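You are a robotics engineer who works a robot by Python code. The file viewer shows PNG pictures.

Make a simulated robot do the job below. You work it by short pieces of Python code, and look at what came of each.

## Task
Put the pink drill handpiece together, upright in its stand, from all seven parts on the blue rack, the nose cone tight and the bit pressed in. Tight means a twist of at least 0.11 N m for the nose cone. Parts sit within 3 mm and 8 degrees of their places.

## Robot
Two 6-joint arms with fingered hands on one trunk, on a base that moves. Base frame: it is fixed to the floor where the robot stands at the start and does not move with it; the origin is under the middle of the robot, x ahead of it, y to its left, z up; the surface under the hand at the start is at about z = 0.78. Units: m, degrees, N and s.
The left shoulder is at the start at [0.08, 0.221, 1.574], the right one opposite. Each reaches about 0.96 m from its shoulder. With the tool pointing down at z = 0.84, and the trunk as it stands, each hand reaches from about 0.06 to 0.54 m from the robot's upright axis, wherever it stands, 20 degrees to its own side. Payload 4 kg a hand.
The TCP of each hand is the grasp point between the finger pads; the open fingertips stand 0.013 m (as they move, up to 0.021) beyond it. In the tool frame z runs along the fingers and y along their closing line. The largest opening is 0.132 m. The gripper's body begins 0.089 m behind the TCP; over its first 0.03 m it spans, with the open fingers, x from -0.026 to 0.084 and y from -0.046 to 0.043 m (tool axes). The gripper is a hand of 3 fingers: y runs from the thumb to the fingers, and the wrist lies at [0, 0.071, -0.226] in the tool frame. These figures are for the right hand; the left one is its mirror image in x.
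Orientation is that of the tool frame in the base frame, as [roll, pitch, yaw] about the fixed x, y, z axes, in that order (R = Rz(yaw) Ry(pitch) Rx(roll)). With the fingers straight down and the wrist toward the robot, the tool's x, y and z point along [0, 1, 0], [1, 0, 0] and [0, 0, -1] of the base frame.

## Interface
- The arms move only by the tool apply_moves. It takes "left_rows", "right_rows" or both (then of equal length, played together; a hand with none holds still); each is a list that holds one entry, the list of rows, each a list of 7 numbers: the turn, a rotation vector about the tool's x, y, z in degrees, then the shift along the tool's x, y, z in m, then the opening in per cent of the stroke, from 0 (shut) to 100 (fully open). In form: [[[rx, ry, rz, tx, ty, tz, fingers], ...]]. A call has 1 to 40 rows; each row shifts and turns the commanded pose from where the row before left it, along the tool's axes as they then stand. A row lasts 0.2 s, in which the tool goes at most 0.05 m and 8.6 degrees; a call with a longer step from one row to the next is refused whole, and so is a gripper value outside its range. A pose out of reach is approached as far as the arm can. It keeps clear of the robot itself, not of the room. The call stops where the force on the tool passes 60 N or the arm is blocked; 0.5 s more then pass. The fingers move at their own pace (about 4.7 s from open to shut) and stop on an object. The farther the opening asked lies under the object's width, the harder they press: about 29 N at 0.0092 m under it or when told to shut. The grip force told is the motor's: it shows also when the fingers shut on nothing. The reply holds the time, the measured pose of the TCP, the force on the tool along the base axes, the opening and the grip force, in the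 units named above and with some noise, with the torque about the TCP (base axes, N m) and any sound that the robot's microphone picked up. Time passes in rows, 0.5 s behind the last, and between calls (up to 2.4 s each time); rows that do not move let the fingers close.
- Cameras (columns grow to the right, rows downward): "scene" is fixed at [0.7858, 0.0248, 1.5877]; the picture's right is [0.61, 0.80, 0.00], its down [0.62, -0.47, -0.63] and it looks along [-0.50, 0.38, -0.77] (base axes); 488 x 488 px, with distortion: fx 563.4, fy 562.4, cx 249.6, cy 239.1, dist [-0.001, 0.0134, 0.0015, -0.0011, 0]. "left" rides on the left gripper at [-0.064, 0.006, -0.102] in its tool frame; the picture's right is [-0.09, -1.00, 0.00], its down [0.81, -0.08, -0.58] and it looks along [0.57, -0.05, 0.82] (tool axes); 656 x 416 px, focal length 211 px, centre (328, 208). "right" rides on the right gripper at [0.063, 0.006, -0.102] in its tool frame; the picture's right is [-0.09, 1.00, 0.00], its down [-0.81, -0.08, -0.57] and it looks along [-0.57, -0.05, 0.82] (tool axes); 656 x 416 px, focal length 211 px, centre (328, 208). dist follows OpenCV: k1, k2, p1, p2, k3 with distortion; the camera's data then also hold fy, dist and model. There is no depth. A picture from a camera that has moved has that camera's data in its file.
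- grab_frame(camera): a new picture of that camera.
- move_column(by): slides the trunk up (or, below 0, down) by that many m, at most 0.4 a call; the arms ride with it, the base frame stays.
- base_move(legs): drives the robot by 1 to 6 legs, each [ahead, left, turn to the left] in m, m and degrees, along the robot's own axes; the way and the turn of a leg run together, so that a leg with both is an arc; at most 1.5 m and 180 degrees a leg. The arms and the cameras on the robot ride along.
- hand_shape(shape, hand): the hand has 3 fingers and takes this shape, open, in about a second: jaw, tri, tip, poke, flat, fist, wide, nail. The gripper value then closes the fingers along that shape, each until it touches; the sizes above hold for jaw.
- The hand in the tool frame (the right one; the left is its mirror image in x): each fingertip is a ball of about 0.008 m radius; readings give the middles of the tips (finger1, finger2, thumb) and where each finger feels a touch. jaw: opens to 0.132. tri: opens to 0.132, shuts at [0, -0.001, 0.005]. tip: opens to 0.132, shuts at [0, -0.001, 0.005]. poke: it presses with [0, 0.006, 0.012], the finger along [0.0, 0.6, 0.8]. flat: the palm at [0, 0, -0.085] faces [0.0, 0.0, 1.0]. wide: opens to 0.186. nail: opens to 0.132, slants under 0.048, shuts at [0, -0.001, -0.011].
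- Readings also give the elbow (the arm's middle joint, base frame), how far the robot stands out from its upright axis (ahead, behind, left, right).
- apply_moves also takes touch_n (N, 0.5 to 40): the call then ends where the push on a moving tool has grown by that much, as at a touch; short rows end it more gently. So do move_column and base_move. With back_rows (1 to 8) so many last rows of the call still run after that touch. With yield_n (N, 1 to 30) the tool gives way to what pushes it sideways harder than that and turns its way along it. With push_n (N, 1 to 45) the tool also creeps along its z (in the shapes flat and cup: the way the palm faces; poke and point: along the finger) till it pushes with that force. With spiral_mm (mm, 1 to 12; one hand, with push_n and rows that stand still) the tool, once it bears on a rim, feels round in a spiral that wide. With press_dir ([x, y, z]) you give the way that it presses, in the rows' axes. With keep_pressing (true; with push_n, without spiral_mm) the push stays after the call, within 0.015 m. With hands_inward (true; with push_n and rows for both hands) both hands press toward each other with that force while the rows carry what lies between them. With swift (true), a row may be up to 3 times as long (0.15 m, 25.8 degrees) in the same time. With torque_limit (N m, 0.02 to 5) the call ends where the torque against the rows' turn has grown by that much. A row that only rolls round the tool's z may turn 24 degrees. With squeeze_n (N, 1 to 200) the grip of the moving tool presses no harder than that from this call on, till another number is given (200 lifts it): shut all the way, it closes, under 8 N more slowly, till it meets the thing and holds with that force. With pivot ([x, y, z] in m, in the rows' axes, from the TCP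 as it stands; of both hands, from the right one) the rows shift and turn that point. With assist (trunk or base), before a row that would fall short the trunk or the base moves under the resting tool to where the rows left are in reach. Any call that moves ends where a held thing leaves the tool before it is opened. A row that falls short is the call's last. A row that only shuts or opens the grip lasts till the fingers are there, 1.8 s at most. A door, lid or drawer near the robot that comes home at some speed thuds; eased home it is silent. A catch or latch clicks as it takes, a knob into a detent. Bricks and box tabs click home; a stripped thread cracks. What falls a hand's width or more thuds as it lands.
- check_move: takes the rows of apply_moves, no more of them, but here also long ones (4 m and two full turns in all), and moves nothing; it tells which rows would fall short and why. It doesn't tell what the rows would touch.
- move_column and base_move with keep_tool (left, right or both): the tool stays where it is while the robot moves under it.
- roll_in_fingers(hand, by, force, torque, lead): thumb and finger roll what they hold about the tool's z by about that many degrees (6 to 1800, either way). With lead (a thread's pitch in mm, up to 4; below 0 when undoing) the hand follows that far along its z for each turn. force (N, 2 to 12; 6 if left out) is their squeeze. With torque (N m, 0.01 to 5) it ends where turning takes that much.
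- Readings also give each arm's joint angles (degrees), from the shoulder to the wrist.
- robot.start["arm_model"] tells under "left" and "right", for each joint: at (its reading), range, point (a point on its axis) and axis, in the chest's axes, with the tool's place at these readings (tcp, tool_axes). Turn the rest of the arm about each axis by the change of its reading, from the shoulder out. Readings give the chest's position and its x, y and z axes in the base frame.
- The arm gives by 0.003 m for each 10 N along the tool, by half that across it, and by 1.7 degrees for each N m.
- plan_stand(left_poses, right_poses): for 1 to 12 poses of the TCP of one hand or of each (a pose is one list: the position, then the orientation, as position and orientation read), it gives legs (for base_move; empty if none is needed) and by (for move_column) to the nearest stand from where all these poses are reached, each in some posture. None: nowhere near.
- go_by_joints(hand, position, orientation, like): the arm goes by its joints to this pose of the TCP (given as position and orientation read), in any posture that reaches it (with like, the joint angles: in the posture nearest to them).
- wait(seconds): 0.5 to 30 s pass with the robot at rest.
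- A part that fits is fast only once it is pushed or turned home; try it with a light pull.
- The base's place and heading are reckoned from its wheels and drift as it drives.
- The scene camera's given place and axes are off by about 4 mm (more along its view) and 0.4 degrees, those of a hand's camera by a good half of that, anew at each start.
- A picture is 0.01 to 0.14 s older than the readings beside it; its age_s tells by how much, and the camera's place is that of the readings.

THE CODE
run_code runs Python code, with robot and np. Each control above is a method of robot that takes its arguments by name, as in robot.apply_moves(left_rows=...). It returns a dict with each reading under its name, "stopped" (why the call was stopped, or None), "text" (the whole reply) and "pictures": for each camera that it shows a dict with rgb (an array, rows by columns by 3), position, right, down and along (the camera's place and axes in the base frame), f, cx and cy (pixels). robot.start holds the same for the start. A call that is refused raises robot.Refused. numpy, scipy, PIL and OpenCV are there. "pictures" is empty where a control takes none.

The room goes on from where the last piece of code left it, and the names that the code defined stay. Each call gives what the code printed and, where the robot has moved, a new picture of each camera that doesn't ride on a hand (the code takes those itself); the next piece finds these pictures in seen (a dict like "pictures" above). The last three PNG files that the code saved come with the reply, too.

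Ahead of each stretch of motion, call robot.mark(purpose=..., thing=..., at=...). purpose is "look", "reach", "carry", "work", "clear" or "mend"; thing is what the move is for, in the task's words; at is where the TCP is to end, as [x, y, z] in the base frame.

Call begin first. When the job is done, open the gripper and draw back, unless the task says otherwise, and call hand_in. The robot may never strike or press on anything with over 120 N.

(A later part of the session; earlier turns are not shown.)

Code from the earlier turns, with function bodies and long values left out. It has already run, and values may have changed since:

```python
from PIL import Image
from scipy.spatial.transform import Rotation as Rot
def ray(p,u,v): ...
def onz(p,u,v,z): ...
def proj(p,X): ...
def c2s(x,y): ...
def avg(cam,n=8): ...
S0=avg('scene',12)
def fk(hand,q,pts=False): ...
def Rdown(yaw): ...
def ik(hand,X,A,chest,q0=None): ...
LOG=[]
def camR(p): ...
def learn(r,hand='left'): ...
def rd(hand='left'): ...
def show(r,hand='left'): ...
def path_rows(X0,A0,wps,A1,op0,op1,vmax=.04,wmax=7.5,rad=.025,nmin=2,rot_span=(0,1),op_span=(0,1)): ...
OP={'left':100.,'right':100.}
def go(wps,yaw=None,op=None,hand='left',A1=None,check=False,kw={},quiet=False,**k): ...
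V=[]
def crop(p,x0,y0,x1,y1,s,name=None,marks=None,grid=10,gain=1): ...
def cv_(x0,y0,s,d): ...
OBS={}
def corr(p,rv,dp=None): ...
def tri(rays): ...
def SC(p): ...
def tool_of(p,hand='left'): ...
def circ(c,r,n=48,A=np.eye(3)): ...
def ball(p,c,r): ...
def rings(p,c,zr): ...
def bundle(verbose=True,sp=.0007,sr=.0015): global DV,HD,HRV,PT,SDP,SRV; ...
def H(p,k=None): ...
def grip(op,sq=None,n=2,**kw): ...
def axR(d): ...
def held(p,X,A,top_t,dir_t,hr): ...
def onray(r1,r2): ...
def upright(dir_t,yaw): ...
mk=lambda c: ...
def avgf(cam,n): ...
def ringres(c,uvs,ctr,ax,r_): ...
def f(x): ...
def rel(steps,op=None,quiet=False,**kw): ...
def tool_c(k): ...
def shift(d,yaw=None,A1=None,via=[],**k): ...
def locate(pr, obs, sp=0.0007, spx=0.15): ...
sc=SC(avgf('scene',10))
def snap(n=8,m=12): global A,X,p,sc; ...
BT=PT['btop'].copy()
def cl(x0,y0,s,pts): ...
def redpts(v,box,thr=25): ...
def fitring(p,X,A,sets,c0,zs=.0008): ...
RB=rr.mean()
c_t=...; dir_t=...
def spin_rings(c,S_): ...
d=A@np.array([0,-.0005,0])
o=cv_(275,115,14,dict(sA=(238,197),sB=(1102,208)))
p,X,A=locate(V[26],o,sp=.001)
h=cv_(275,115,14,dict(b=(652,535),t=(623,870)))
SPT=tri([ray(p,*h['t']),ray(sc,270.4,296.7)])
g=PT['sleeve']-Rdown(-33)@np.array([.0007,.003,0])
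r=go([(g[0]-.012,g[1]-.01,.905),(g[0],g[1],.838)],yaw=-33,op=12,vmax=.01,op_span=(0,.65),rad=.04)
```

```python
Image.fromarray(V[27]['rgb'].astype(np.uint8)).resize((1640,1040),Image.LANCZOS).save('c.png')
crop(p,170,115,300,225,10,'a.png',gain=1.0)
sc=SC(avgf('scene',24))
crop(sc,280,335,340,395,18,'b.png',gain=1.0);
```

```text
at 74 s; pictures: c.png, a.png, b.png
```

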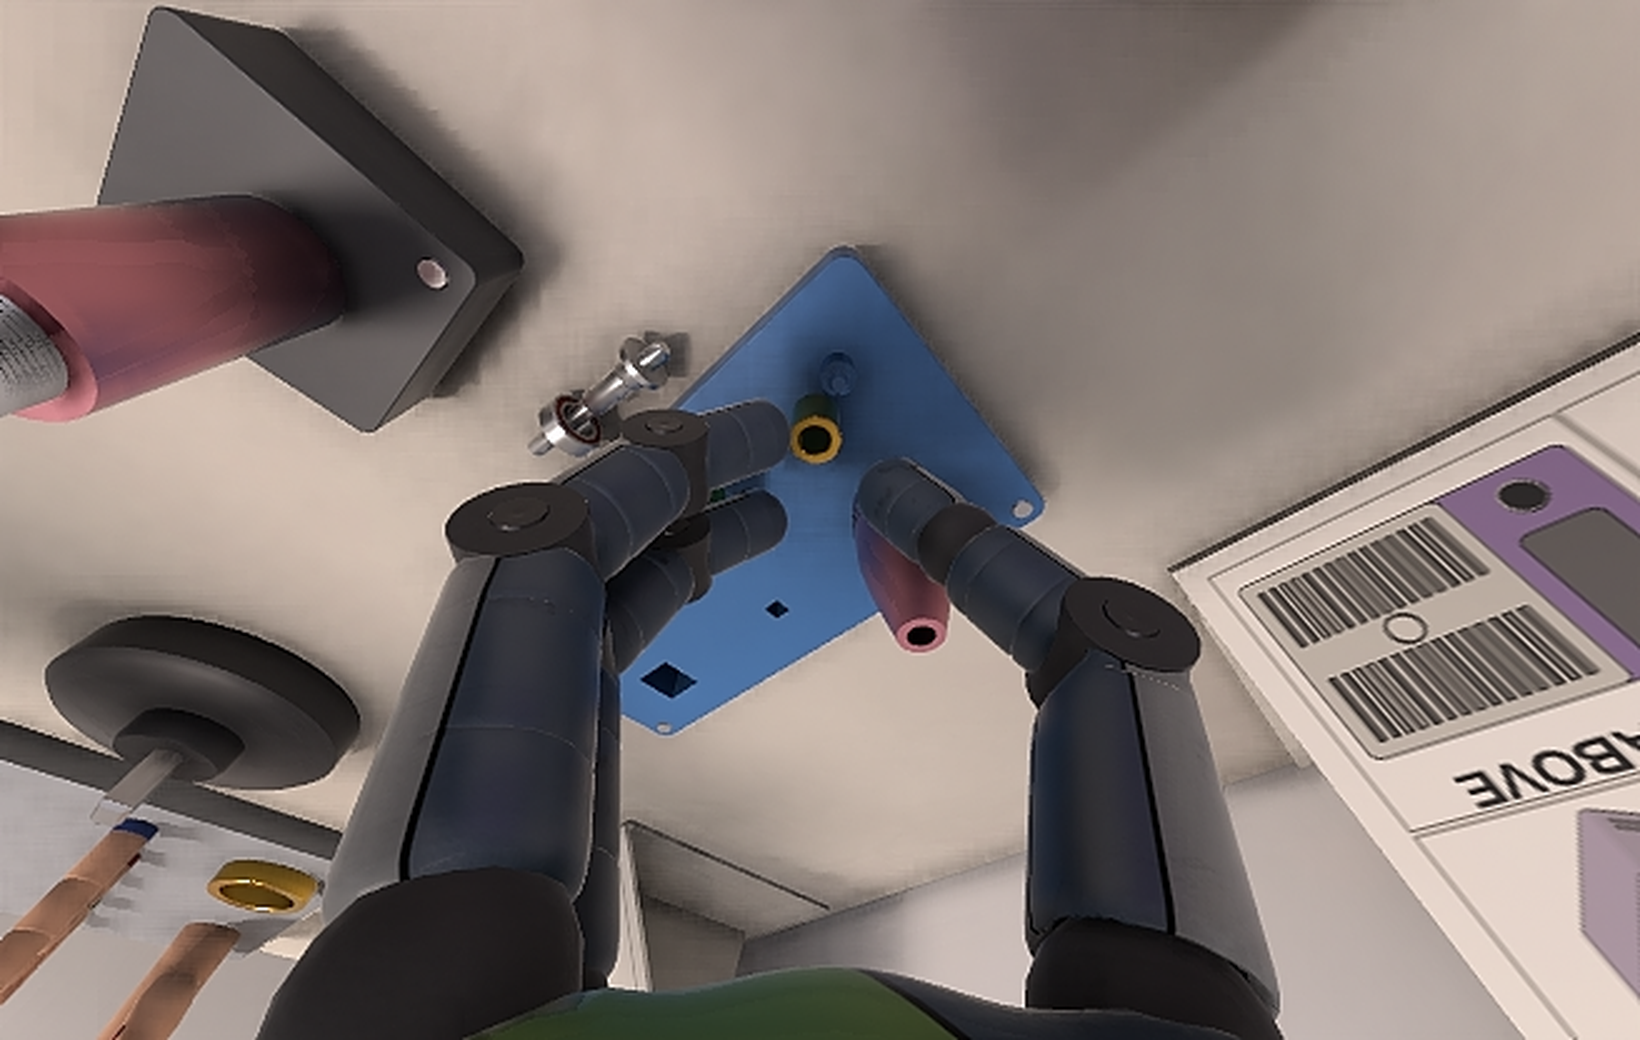

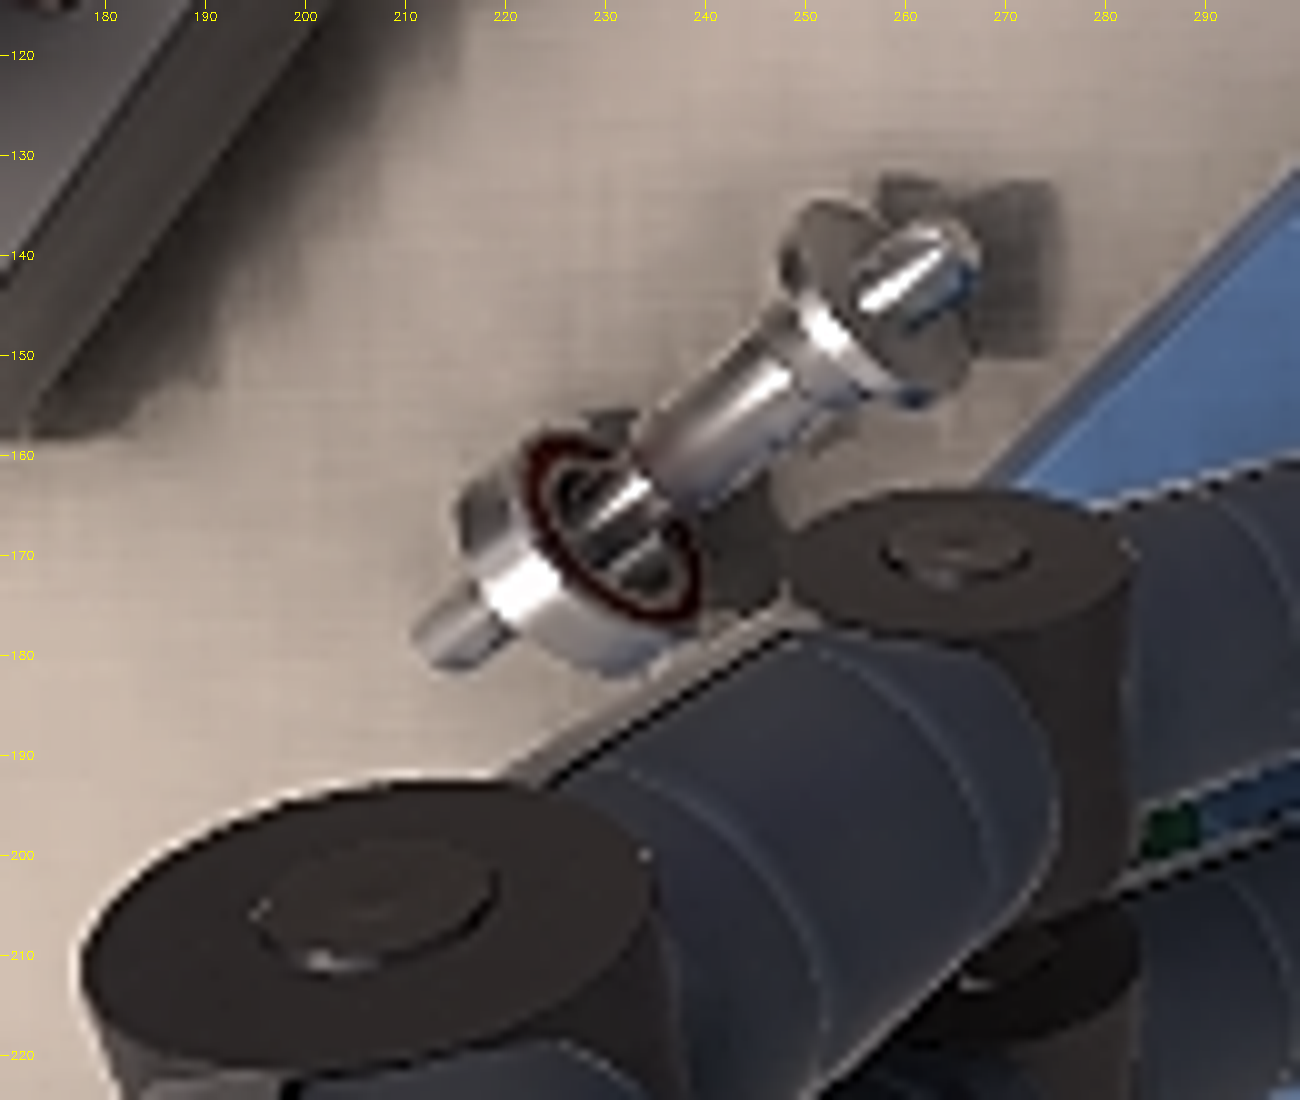

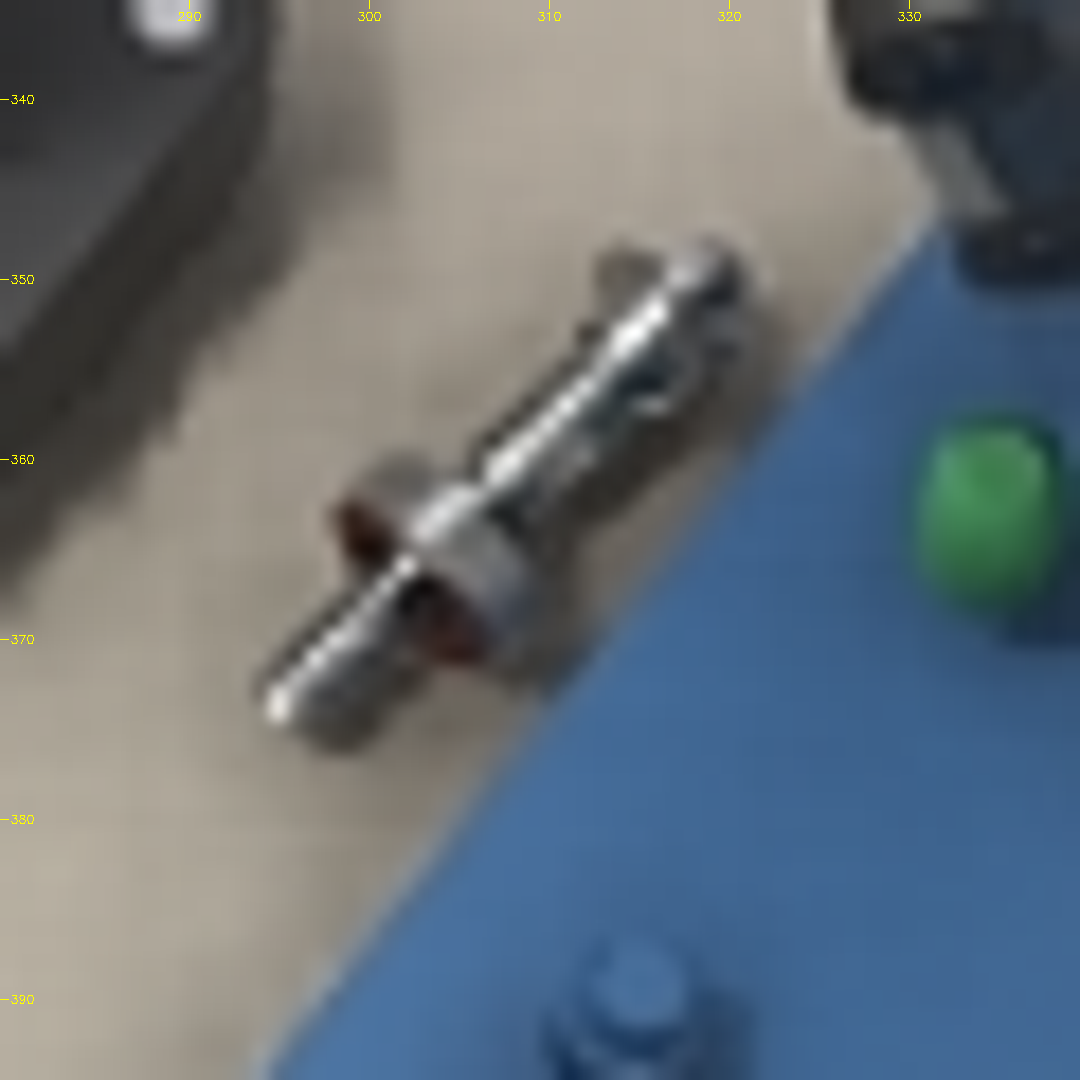

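```python
o=cv_(230,110,7,dict(sleeve=(672,462),pegsl=(738,303),cone=(970,1009),rs1=(1253,656)));o['sB']=np.array([432.5/2.5-.5,272.5/2.5-.5]);OBS[27]=o
p,X,A=locate(V[27],o,sp=.001)
h=cv_(170,115,10,dict(tail=(948,252),fl=(880,296),bf=(612,528),tip=(446,638)))
s_=cv_(280,335,18,dict(tail=(712,268),tip=(288,700),bt=(412,583)))
tail=tri([ray(p,*h['tail']),ray(sc,*s_['tail'])]);tip=tri([ray(p,*h['tip']),ray(sc,*s_['tip'])]);print(tail,tip,np.linalg.norm(tip-tail))
for z in [.792,.793]: print([onz(p,*h[k],z) for k in h])
# table height from stand's lower corner
U=np.array([np.cos(np.radians(14.2)),np.sin(np.radians(14.2)),0]);W=np.array([-U[1],U[0],0]);ST=(PT['sA']+PT['sB'])/2
uv_=lambda q: np.array([(q-ST)@U,(q-ST)@W,q[2]])
print('tail',uv_(tail),'tip',uv_(tip))
for q in cl(280,335,18,[(270,1070),(560,695),(920,240)]): print('rack top edge',uv_(onz(sc,*q,.7965)))
for q in cl(170,115,10,[(1010,485),(1295,200)]): print('rack top edge h',uv_(onz(p,*q,.7965)))
for z in [.783,.7845,.786]:
    print(z,'rack foot',uv_(onz(p,*cl(170,115,10,[(970,485)])[0],z)),'stand foot',uv_(onz(p,*cl(170,115,10,[(160,235)])[0],z)),uv_(onz(sc,*cl(280,335,18,[(120,365)])[0],z)))
print('stand top edge',uv_(onz(p,*cl(170,115,10,[(90,130)])[0],.8062)))
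for k in ['bit','sleeve','cone','pegb','bs','pegs','pegsl','spin','body']: print(k,uv_(PT[k]))
ax=(tip-tail)/np.linalg.norm(tip-tail)
def lying(c,tail,ax,sb=.039,bz=.002):
    Q=np.array([np.cross(ax,[0,0,1.]),[0,0,0],ax]);Q[0]/=np.linalg.norm(Q[0]);Q[1]=np.cross(ax,Q[0]);Q=Q.T
    return [proj(c,circ(tail+ax*s,r_,A=Q)) for s,r_ in [(0,.003),(.009,.008),(.011,.008),(.032,.004),(.061,.003)]]+[(proj(c,circ(tail+ax*s+[0,0,bz],.0095,A=Q)),(0,255,255)) for s in (sb,sb+.006)]
crop(p,200,125,280,195,16,'a.png',lying(p,tail,ax))
crop(sc,288,340,328,382,24,'b.png',lying(sc,tail,ax));
```

```text
shift [0.5    0.4581 1.1395] res [ 0.058  -0.3818  0.466  -0.0568  0.0111 -0.2794 -0.1933  0.3393 -0.3284  0.4203]
[0.5127 0.3797 0.7887] [0.52   0.3235 0.787 ] 0.05671740362216955
[array([0.5126, 0.3813, 0.792 ]), array([0.5129, 0.375 , 0.792 ]), array([0.5177, 0.3455, 0.792 ]), array([0.5188, 0.3273, 0.792 ])]
[array([0.5125, 0.3817, 0.793 ]), array([0.5128, 0.3755, 0.793 ]), array([0.5175, 0.3461, 0.793 ]), array([0.5186, 0.328 , 0.793 ])]
tail [0.0717 0.0418 0.7887] tip [ 0.065  -0.0145  0.787 ]
rack top edge [ 0.0854 -0.0468  0.7965]
rack top edge [ 0.0854 -0.0041  0.7965]
rack top edge [0.0858 0.0513 0.7965]
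rack top edge h [0.0856 0.0351 0.7965]
rack top edge h [0.0852 0.0656 0.7965]
0.783 rack foot [0.0852 0.0258 0.783 ] stand foot [ 0.0324 -0.0035  0.783 ] [0.0343 0.0043 0.783 ]
0.7845 rack foot [0.085  0.0266 0.7845] stand foot [ 0.0327 -0.0024  0.7845] [0.0347 0.0036 0.7845]
0.786 rack foot [0.0848 0.0274 0.786 ] stand foot [ 0.033  -0.0013  0.786 ] [0.0351 0.0029 0.786 ]
stand top edge [0.0314 0.016  0.8062]
bit [0.1083 0.0245 0.8218]
sleeve [0.1139 0.064  0.8122]
cone [0.1552 0.0621 0.8529]
pegb [ 0.1075 -0.0265  0.8077]
bs [ 0.1127 -0.0664  0.8012]
pegs [ 0.1071 -0.0788  0.8074]
pegsl [0.1082 0.0779 0.8065]
spin [ 0.1637 -0.0007  0.8488]
body [ 0.1635 -0.0658  0.8595]
at 74 s; pictures: a.png, b.png
```

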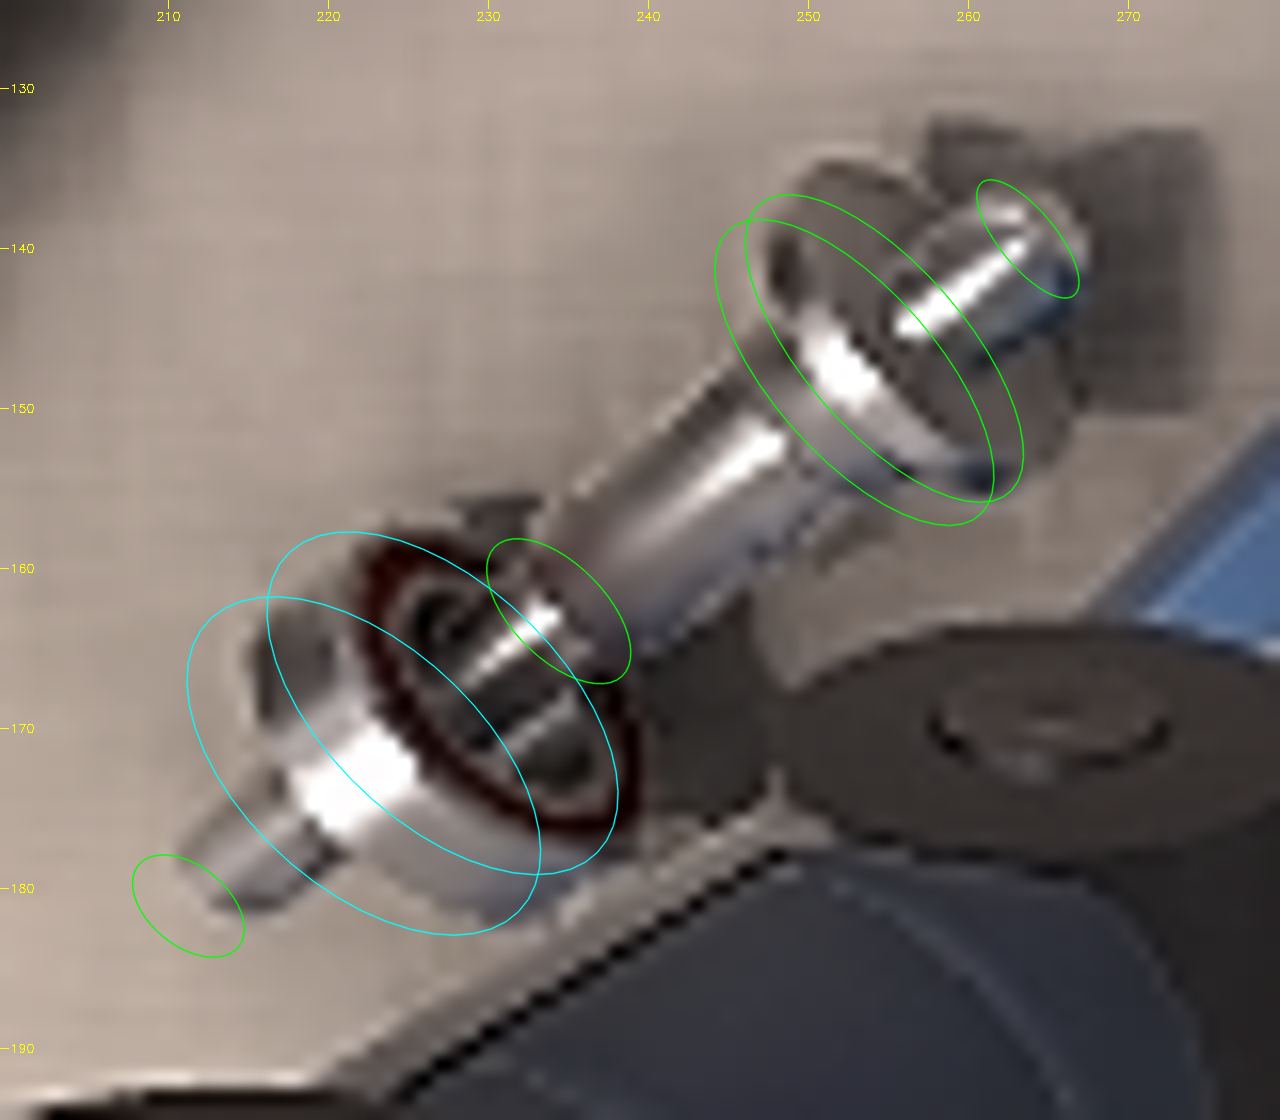

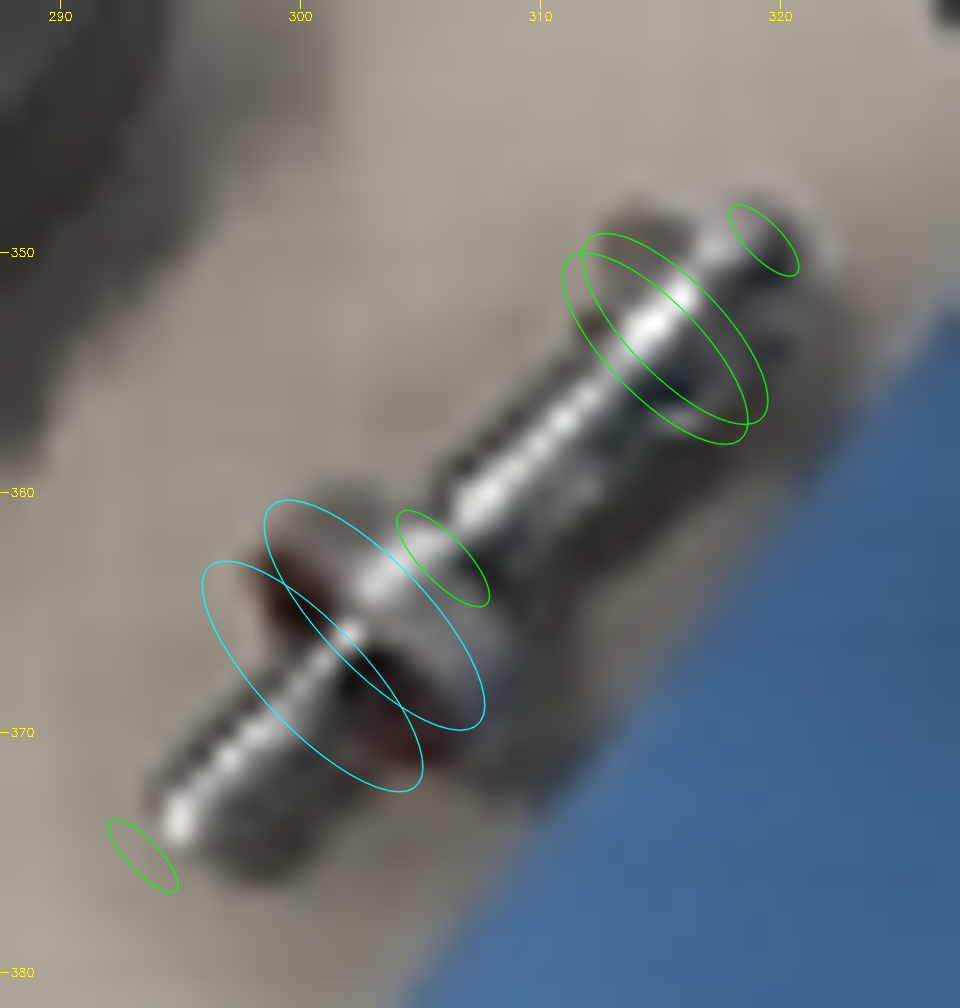

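```python
def tool_ray(u,v):
    q=H(V[27]);X,A=tool_of(V[27]);o,d=ray(q,u,v);return A.T@(o-X),A.T@d
def at_x(u,v,x):
    o,d=tool_ray(u,v);return o+d*(x-o[0])/d[0]
for n,a in dict(DIP100=(171.5,170,-.022),PIP100=(148,214,-.024),IP100=(460,220,0),MCP100=(490,260,-.012),DIP12=(265,169.5,-.022),PIP12=(207,205,-.024),IP12=(385,217,0),MCP12=(453,246,-.012)).items(): print(n,at_x(*a))
ch=np.array([.0045,.0015,1.4738])
def Rhor(az,pitch=0):
    z=np.array([np.cos(np.radians(az)),np.sin(np.radians(az)),0]);x=np.array([0,0,-1.]);return np.array([x,np.cross(z,x),z]).T
qq=[20,15,0,70,35,-80,90]
for dz in [0,.05]:
    for n,Xq,Aq in [('pinch',(.51,.35,.794),Rdown(197)),('pinch hi',(.51,.35,.90),Rdown(197)),('put',(.465,.41,.794),Rdown(235)),('g120',(.47,.40,.794),Rdown(120)),('g135',(.47,.40,.794),Rdown(135)),('g135hi',(.47,.40,.83),Rdown(135)),('g150hi',(.47,.40,.83),Rdown(150)),('g165hi',(.47,.40,.83),Rdown(165)),('h-20',(.454,.322,.90),Rhor(-20)),('h0',(.454,.322,.90),Rhor(0)),('h20',(.454,.322,.90),Rhor(20))]:
        q,e=ik('left',np.array(Xq),Aq,ch+[0,0,dz],qq);print(dz,n,q.round(0),round(e,4))
sc0=SC(S0)
for uv,z in [((382,300),.781),((306,258),.781),((390,266),.877),((309,221),.877),((455,184),.877),((379,149),.877),((452,383),.781)]: print(uv,onz(sc0,*uv,z),uv_(onz(sc0,*uv,z)))
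```

```text
DIP100 [-0.022   0.0675 -0.0238]
PIP100 [-0.024   0.0554 -0.0544]
IP100 [ 0.     -0.0702 -0.0122]
MCP100 [-0.012  -0.0545 -0.0517]
DIP12 [-0.022   0.0321 -0.0161]
PIP12 [-0.024   0.0421 -0.0481]
IP12 [ 0.     -0.028  -0.0147]
MCP12 [-0.012  -0.0438 -0.0459]
0 pinch [ 26.  13.   0.  66.  40. -88.  77.] 0.0
0 pinch hi [  26.   11.    0.   87.   41. -102.   89.] 0.0
0 put [ 35.   4.   0.  78.  40. -71. 100.] 0.0
0 g120 [  26.   22.    0.   52.    3. -115.    5.] 0.0009
0 g135 [  28.   22.    0.   54.   12. -114.   18.] 0.0
0 g135hi [  27.   22.    0.   56.   13. -115.   20.] 0.0266
0 g150hi [  29.   19.    0.   63.   21. -115.   34.] 0.0133
0 g165hi [  31.   16.    0.   68.   29. -113.   48.] 0.0
0 h-20 [  53.   -2.    0.   63.   78. -110.  -31.] 0.0
0 h0 [ 50. -14.   0.  74.  90. -90. -29.] 0.0
0 h20 [ 34. -22.   0.  80. 111. -60. -38.] 0.0
0.05 pinch [ 26.  17.   0.  51.  40. -79.  70.] 0.0
0.05 pinch hi [ 26.  11.   0.  78.  40. -96.  83.] 0.0
0.05 put [ 35.   7.   0.  65.  42. -64.  94.] 0.0
0.05 g120 [  26.   30.    0.   32.    3. -101.    4.] 0.0
0.05 g135 [  28.   28.    0.   34.   11. -101.   16.] 0.0
0.05 g135hi [  28.   23.    0.   49.   12. -111.   18.] 0.0
0.05 g150hi [  30.   21.    0.   52.   20. -108.   31.] 0.0
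0.05 g165hi [  31.   19.    0.   56.   27. -104.   43.] 0.0
0.05 h-20 [  53.    6.    0.   42.   74. -107.  -44.] 0.0
0.05 h0 [ 50.  -8.   0.  58.  90. -90. -40.] 0.0
0.05 h20 [ 34. -16.   0.  65. 116. -64. -47.] 0.0
(382, 300) [0.5051 0.5321 0.781 ] [0.1017 0.1913 0.781 ]
(306, 258) [0.3576 0.4888 0.781 ] [-0.0519  0.1856  0.781 ]
(390, 266) [0.5014 0.5285 0.877 ] [0.0973 0.1888 0.877 ]
(309, 221) [0.3523 0.4898 0.877 ] [-0.0568  0.1879  0.877 ]
(455, 184) [0.4449 0.7567 0.877 ] [0.0984 0.4239 0.877 ]
(379, 149) [0.2963 0.7166 0.877 ] [-0.0555  0.4214  0.877 ]
(452, 383) [0.6773 0.5066 0.781 ] [0.2624 0.1244 0.781 ]
at 74 s; pictures: none, as the robot has not moved
```

```python
ZT=.781; SHAPE='tip'
def seg(a,b,ra,rb,n=5):
    t=np.linspace(0,1,n)[:,None]; return np.c_[np.array(a)*(1-t)+np.array(b)*t,ra*(1-t)+rb*t]
def hand_spheres(op):
    k=op/100; a=.008+.066*k; out=[]
    zt=.005; dy=.027+.04*k; dz=-.015-.009*k; py=.04+.016*k; pz=-.047-.007*k
    if SHAPE=='nail' and op<45: zt=-.011;dy=a+.025;dz=-.02;py=a+.036;pz=-.05
    for s in (-1,1):
        out+=[seg((s*.012,a,zt),(s*.013,dy,dz),.0078,.0095),seg((s*.013,dy,dz),(s*.014,py,pz),.0105,.012),seg((s*.014,py,pz),(s*.015,.03,-.09),.013,.013)]
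    out+=[seg((0,-a-.001,zt-.001),(0,-dy+.002,dz),.0083,.01),seg((0,-dy+.002,dz),(0,-py,pz),.011,.013),seg((0,-py,pz),(0,-.03,-.09),.014,.014)]
    out+=[seg((0,-.02,-.115),(0,.02,-.115),.034,.034),seg((-.03,.006,-.11),(-.066,.006,-.106),.018,.022),seg((.03,0,-.11),(.042,0,-.095),.011,.011),seg((0,0,-.14),(0,.071,-.226),.045,.065)]
    return np.vstack(out)
def sd_cyl(P_,c,r,zt):
    d=np.c_[np.linalg.norm(P_[:,:2]-c[:2],axis=1)-r,P_[:,2]-zt]; return np.linalg.norm(np.maximum(d,0),axis=1)+np.minimum(d.max(1),0)
def sd_box(P_,u0,u1,w0,w1,zt):
    u=(P_-ST)@U;w=(P_-ST)@W; d=np.c_[np.maximum(u0-u,u-u1),np.maximum(w0-w,w-w1),P_[:,2]-zt]; return np.linalg.norm(np.maximum(d,0),axis=1)+np.minimum(d.max(1),0)
OB=dict(table=lambda q:q[:,2]-ZT,stand=lambda q:sd_box(q,-.032,.032,-.032,.032,.807),rack=lambda q:sd_box(q,.0853,.19,-.103,.1,.797),box=lambda q:sd_box(q,-.057,.1,.186,.43,.878),
 body=lambda q:sd_cyl(q,BT,.014,.87),cone=lambda q:np.minimum(np.minimum(sd_cyl(q,PT['cone'],.0143,.822),sd_cyl(q,PT['cone'],.0115,.838)),sd_cyl(q,PT['cone'],.008,.853)),bit=lambda q:sd_cyl(q,PT['bit'],.006,.821),sleeve=lambda q:sd_cyl(q,PT['sleeve'],.007,.812),
 rhand=lambda q:sd_cyl(q,np.array([.57,.08]),.1,1.25))
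def clearance(X,A,rows,op0):
    m={k:9 for k in OB};op=op0
    for rw in rows:
        for j in range(3):
            X=X+A@np.array(rw[3:6])/3;A=A@Rot.from_rotvec(np.radians(rw[:3])/3).as_matrix();op+=np.clip(rw[6]-op,-1.4,1.4)
            S_=np.vstack([hand_spheres(op),hand_spheres(rw[6])]);Pw=X+S_[:,:3]@A.T
            for k,f in OB.items(): m[k]=min(m[k],(f(Pw)-S_[:,3]).min())
    return {k:round(float(v)*1000,1) for k,v in m.items()}
def path_rows(X0,A0,wps,A1,op0,op1,vmax=.04,wmax=7.5,rad=.025,nmin=2,rot_span=(0,1),op_span=(0,1),longway=False):
    pts=[np.array(X0,float)]+[np.array(w,float) for w in wps]
    dense=[pts[0]]
    for i in range(1,len(pts)-1):
        a,b,c=pts[i-1],pts[i],pts[i+1]
        r_=min(rad,.5*np.linalg.norm(b-a),.5*np.linalg.norm(c-b))
        p0=b+(a-b)/np.linalg.norm(a-b)*r_; p2=b+(c-b)/np.linalg.norm(c-b)*r_
        for t in np.linspace(0,1,12): dense.append((1-t)**2*p0+2*t*(1-t)*b+t*t*p2)
    dense.append(pts[-1]); dense=np.array(dense)
    s=np.r_[0,np.cumsum(np.linalg.norm(np.diff(dense,axis=0),axis=1)+1e-12)]
    L=s[-1]; rv=Rot.from_matrix(A0.T@A1).as_rotvec()
    if longway: n_=np.linalg.norm(rv); rv=rv/n_*(n_-2*np.pi)
    ang=np.degrees(np.linalg.norm(rv))/(rot_span[1]-rot_span[0]); n=nmin
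    while True:
        w=np.minimum(np.minimum(np.arange(1,n+1),np.arange(n,0,-1))/3.,1); w=w/w.sum()
        if w.max()*L<=vmax and w.max()*ang<=wmax: break
        n+=1
    u=np.cumsum(w); rows=[];Xp=pts[0];Ap=A0
    for k in u:
        Xn=np.array([np.interp(k*L,s,dense[:,j]) for j in range(3)])
        kr=np.clip((k-rot_span[0])/(rot_span[1]-rot_span[0]),0,1); ko=np.clip((k-op_span[0])/(op_span[1]-op_span[0]),0,1)
        An=A0@Rot.from_rotvec(rv*kr).as_matrix()
        rows.append([float(v) for v in np.r_[np.degrees(Rot.from_matrix(Ap.T@An).as_rotvec()),Ap.T@(Xn-Xp),np.clip(op0+(op1-op0)*ko,0,100)]])
        Xp,Ap=Xn,An
    return rows
def go(wps,yaw=None,op=None,A1=None,check=False,kw={},quiet=False,margin=4,allow=(),**k):
    X,A=rd()
    if A1 is None: A1=A if yaw is None else Rdown(yaw)
    op1=OP['left'] if op is None else op
    rows=path_rows(X,A,wps,A1,OP['left'],op1,**k)
    c=clearance(X,A,rows,OP['left']); print(len(rows),'rows; clearance',{a:b for a,b in c.items() if b<40})
    cm=robot.check_move(left_rows=[rows])
    if check: print(cm['text']); return
    assert 'every row is in reach' in cm['text'],cm['text']
    assert all(b>=margin for a,b in c.items() if a not in allow),'too close'
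    r=robot.apply_moves(left_rows=[rows],**kw); OP['left']=op1; LOG.append(r)
    if not quiet: show(r)
    return r
mid=(tail+tip)/2; g=mid-Rdown(197)@np.array([-.0054,0,0])
robot.mark(purpose='mend',thing='spindle',at=[g[0],g[1],.794])
r=robot.move_column(by=.05); show(r)
go([(.535,.37,.885),(g[0],g[1],.835)],yaw=197,op=50,longway=True,wmax=8.4,check=True)
```

```text
t 75.8 stop: None
  position [0.5509, 0.415, 0.8882]; orientation [179.8, -0.3, -33.1]; force [-0.6, -0.3, -0.3]; moment [0.01, 0.0, 0.01]; opening 0.0166; grip_force 0.0; shape tip; fingertips [[-0.0115, 0.0156, 0.0061], [0.0122, 0.0165, 0.0045], [0.0008, -0.0175, 0.0039]]; joint angles [17.5, 10.9, 0.0, 77.7, -28.3, -58.7, -132.0]
  # chest position: [0.0049, 0.0019, 1.5251]
30 rows; clearance {'stand': 28.0, 'rack': 26.6, 'body': 18.7, 'cone': 29.7, 'bit': 16.7, 'sleeve': 24.8}
every row is in reach
left fingertips at the last pose, as now bent (base frame): [[0.517, 0.369, 0.83], [0.495, 0.362, 0.831], [0.516, 0.334, 0.832]]
at 76 s; pictures: scene
```

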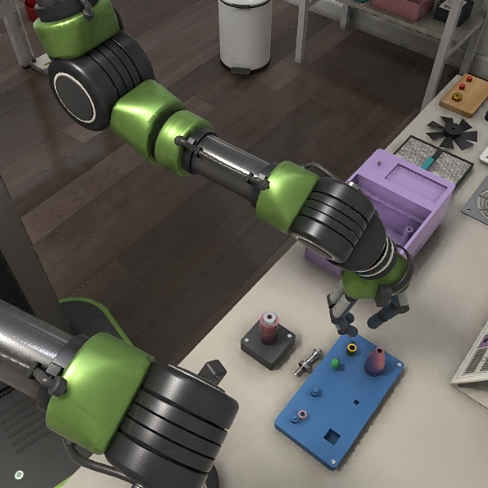

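```python
r=go([(.53,.366,.882),(g[0],g[1],.824)],yaw=197,op=50,longway=True,wmax=8.4); learn(r)
snap()
Image.fromarray(V[-1]['rgb'].astype(np.uint8)).resize((1640,1040),Image.LANCZOS).save('b.png')
crop(p,240,70,440,230,7,'a.png',[proj(p,tail),proj(p,tip)]+[proj(p,PT[k]) for k in ['sB','bit','pegb','sleeve']],gain=1.1);
```

```text
30 rows; clearance {'table': 30.2, 'stand': 22.2, 'rack': 16.3, 'body': 14.8, 'cone': 29.7, 'bit': 9.4, 'sleeve': 18.6}
Traceback (most recent call last):
  File "code53", line 2, in <module>
    r=go([(.53,.366,.882),(g[0],g[1],.824)],yaw=197,op=50,longway=True,wmax=8.4); learn(r)
  File "code52", line 62, in go
    assert 'every row is in reach' in cm['text'],cm['text']
           ^^^^^^^^^^^^^^^^^^^^^^^^^^^^^^^^^^^^^
AssertionError: left hand would fall short: row 17 (row 17: joint 5 at its end (1 is at the shoulder); short by 0.003 m and 6.0 degrees; another posture of the arm reaches the last pose; with assist the robot looks for a place from which the rows are in reach)
left fingertips at the last pose, as now bent (base frame): [[0.517, 0.369, 0.818], [0.494, 0.362, 0.819], [0.515, 0.334, 0.82]]
at 76 s; pictures: scene
```

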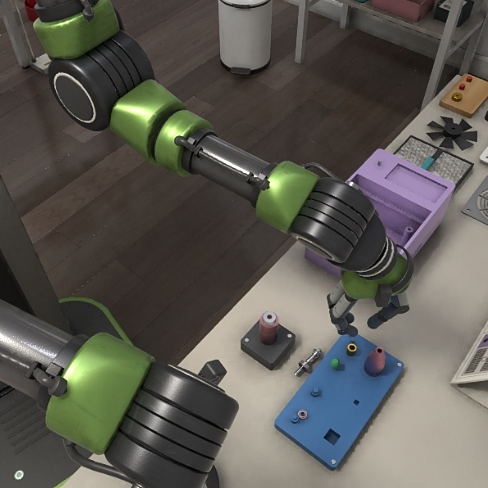

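```python
def jpath(wps,A1,q0,chz,**k):
    X,A=rd(); rows=path_rows(X,A,wps,A1,0,0,**k); q=q0; out=[]
    for rw in rows:
        X=X+A@np.array(rw[3:6]);A=A@Rot.from_rotvec(np.radians(rw[:3])).as_matrix()
        q,e=ik('left',X,A,np.array([.0045,.0015,chz]),q); out.append(np.r_[q,e])
    return np.array(out)
q0=r['left_joint angles']
for via in [(.535,.385,.85),(.535,.38,.845)]:
    o_=jpath([via,(g[0],g[1],.824)],Rdown(197),q0,1.525,longway=True,wmax=8.4); print(o_[:,5].min(),o_[:,7].max())
    go([via,(g[0],g[1],.824)],yaw=197,op=50,longway=True,wmax=8.4,op_span=(.5,1),check=True)
```

```text
-106.44547740747336 6.602124935384925e-08
30 rows; clearance {'table': 30.2, 'stand': 22.2, 'rack': 15.9, 'body': 19.9, 'cone': 16.6, 'bit': 2.9, 'sleeve': 13.7}
every row is in reach
left fingertips at the last pose, as now bent (base frame): [[0.517, 0.369, 0.819], [0.494, 0.362, 0.82], [0.516, 0.334, 0.821]]
-105.41798332721824 5.5540497680645186e-08
30 rows; clearance {'table': 30.2, 'stand': 22.2, 'rack': 15.8, 'body': 20.9, 'cone': 15.0, 'bit': 2.0, 'sleeve': 13.2}
every row is in reach
left fingertips at the last pose, as now bent (base frame): [[0.517, 0.369, 0.819], [0.494, 0.362, 0.82], [0.516, 0.334, 0.821]]
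at 76 s; pictures: scene
```

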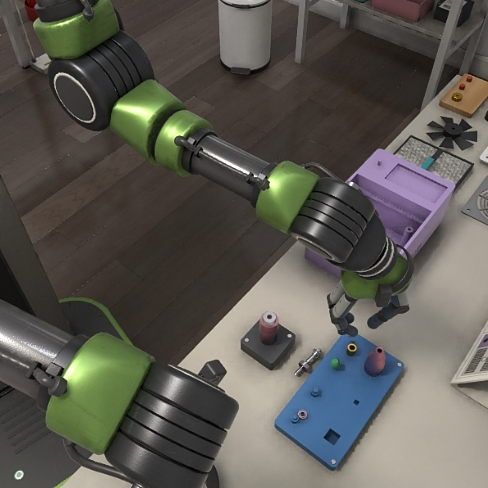

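```python
r=go([(.533,.375,.863),(g[0],g[1],.824)],yaw=197,op=50,longway=True,wmax=8.4,op_span=(.5,1),margin=8); learn(r)
snap()
Image.fromarray(V[-1]['rgb'].astype(np.uint8)).resize((1640,1040),Image.LANCZOS).save('b.png')
crop(p,240,70,440,230,7,'a.png',[proj(p,tail),proj(p,tip)]+[proj(p,PT[k]) for k in ['sB','bit','pegb','sleeve']],gain=1.1);
```

```text
30 rows; clearance {'table': 30.2, 'stand': 22.2, 'rack': 16.2, 'body': 19.0, 'cone': 25.9, 'bit': 5.4, 'sleeve': 16.6}
Traceback (most recent call last):
  File "code55", line 2, in <module>
    r=go([(.533,.375,.863),(g[0],g[1],.824)],yaw=197,op=50,longway=True,wmax=8.4,op_span=(.5,1),margin=8); learn(r)
  File "code52", line 63, in go
    assert all(b>=margin for a,b in c.items() if a not in allow),'too close'
           ~~~^^^^^^^^^^^^^^^^^^^^^^^^^^^^^^^^^^^^^^^^^^^^^^^^^^
AssertionError: too close
at 76 s; pictures: scene
```

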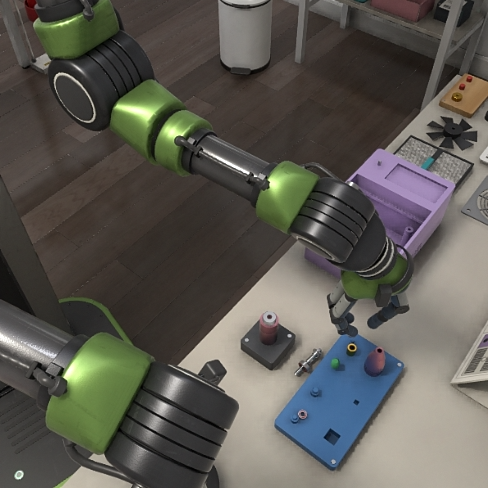

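```python
r=go([(.533,.38,.861),(g[0],g[1],.845),(g[0],g[1],.824)],yaw=197,op=50,longway=True,wmax=8.4,op_span=(.5,1),rot_span=(0,.88),margin=8); learn(r)
snap()
Image.fromarray(V[-1]['rgb'].astype(np.uint8)).resize((1640,1040),Image.LANCZOS).save('b.png')
crop(p,240,70,440,230,7,'a.png',[proj(p,tail),proj(p,tip)]+[proj(p,PT[k]) for k in ['sB','bit','pegb','sleeve']],gain=1.1);
```

```text
34 rows; clearance {'table': 30.2, 'stand': 22.2, 'rack': 16.3, 'body': 21.9, 'cone': 27.7, 'bit': 16.1, 'sleeve': 26.1}
t 83.2 stop: None
  position [0.5089, 0.3505, 0.8249]; orientation [179.6, 0.2, -162.8]; force [0.2, 1.1, -0.6]; moment [-0.06, 0.04, -0.01]; opening 0.0641; grip_force 0.1; shape tip; fingertips [[-0.0118, 0.0406, 0.0049], [0.0119, 0.0408, 0.0053], [0.0002, -0.0414, 0.0032]]; joint angles [25.6, 13.8, 0.0, 62.8, 39.4, -84.8, 74.8]; joints allow a turn about the tool's z of [260.0, -80.0]
  # chest position: [0.0046, 0.0019, 1.5251]
view 28 [0.5101 0.3492 0.8248]
at 83 s; pictures: scene, b.png, a.png
```

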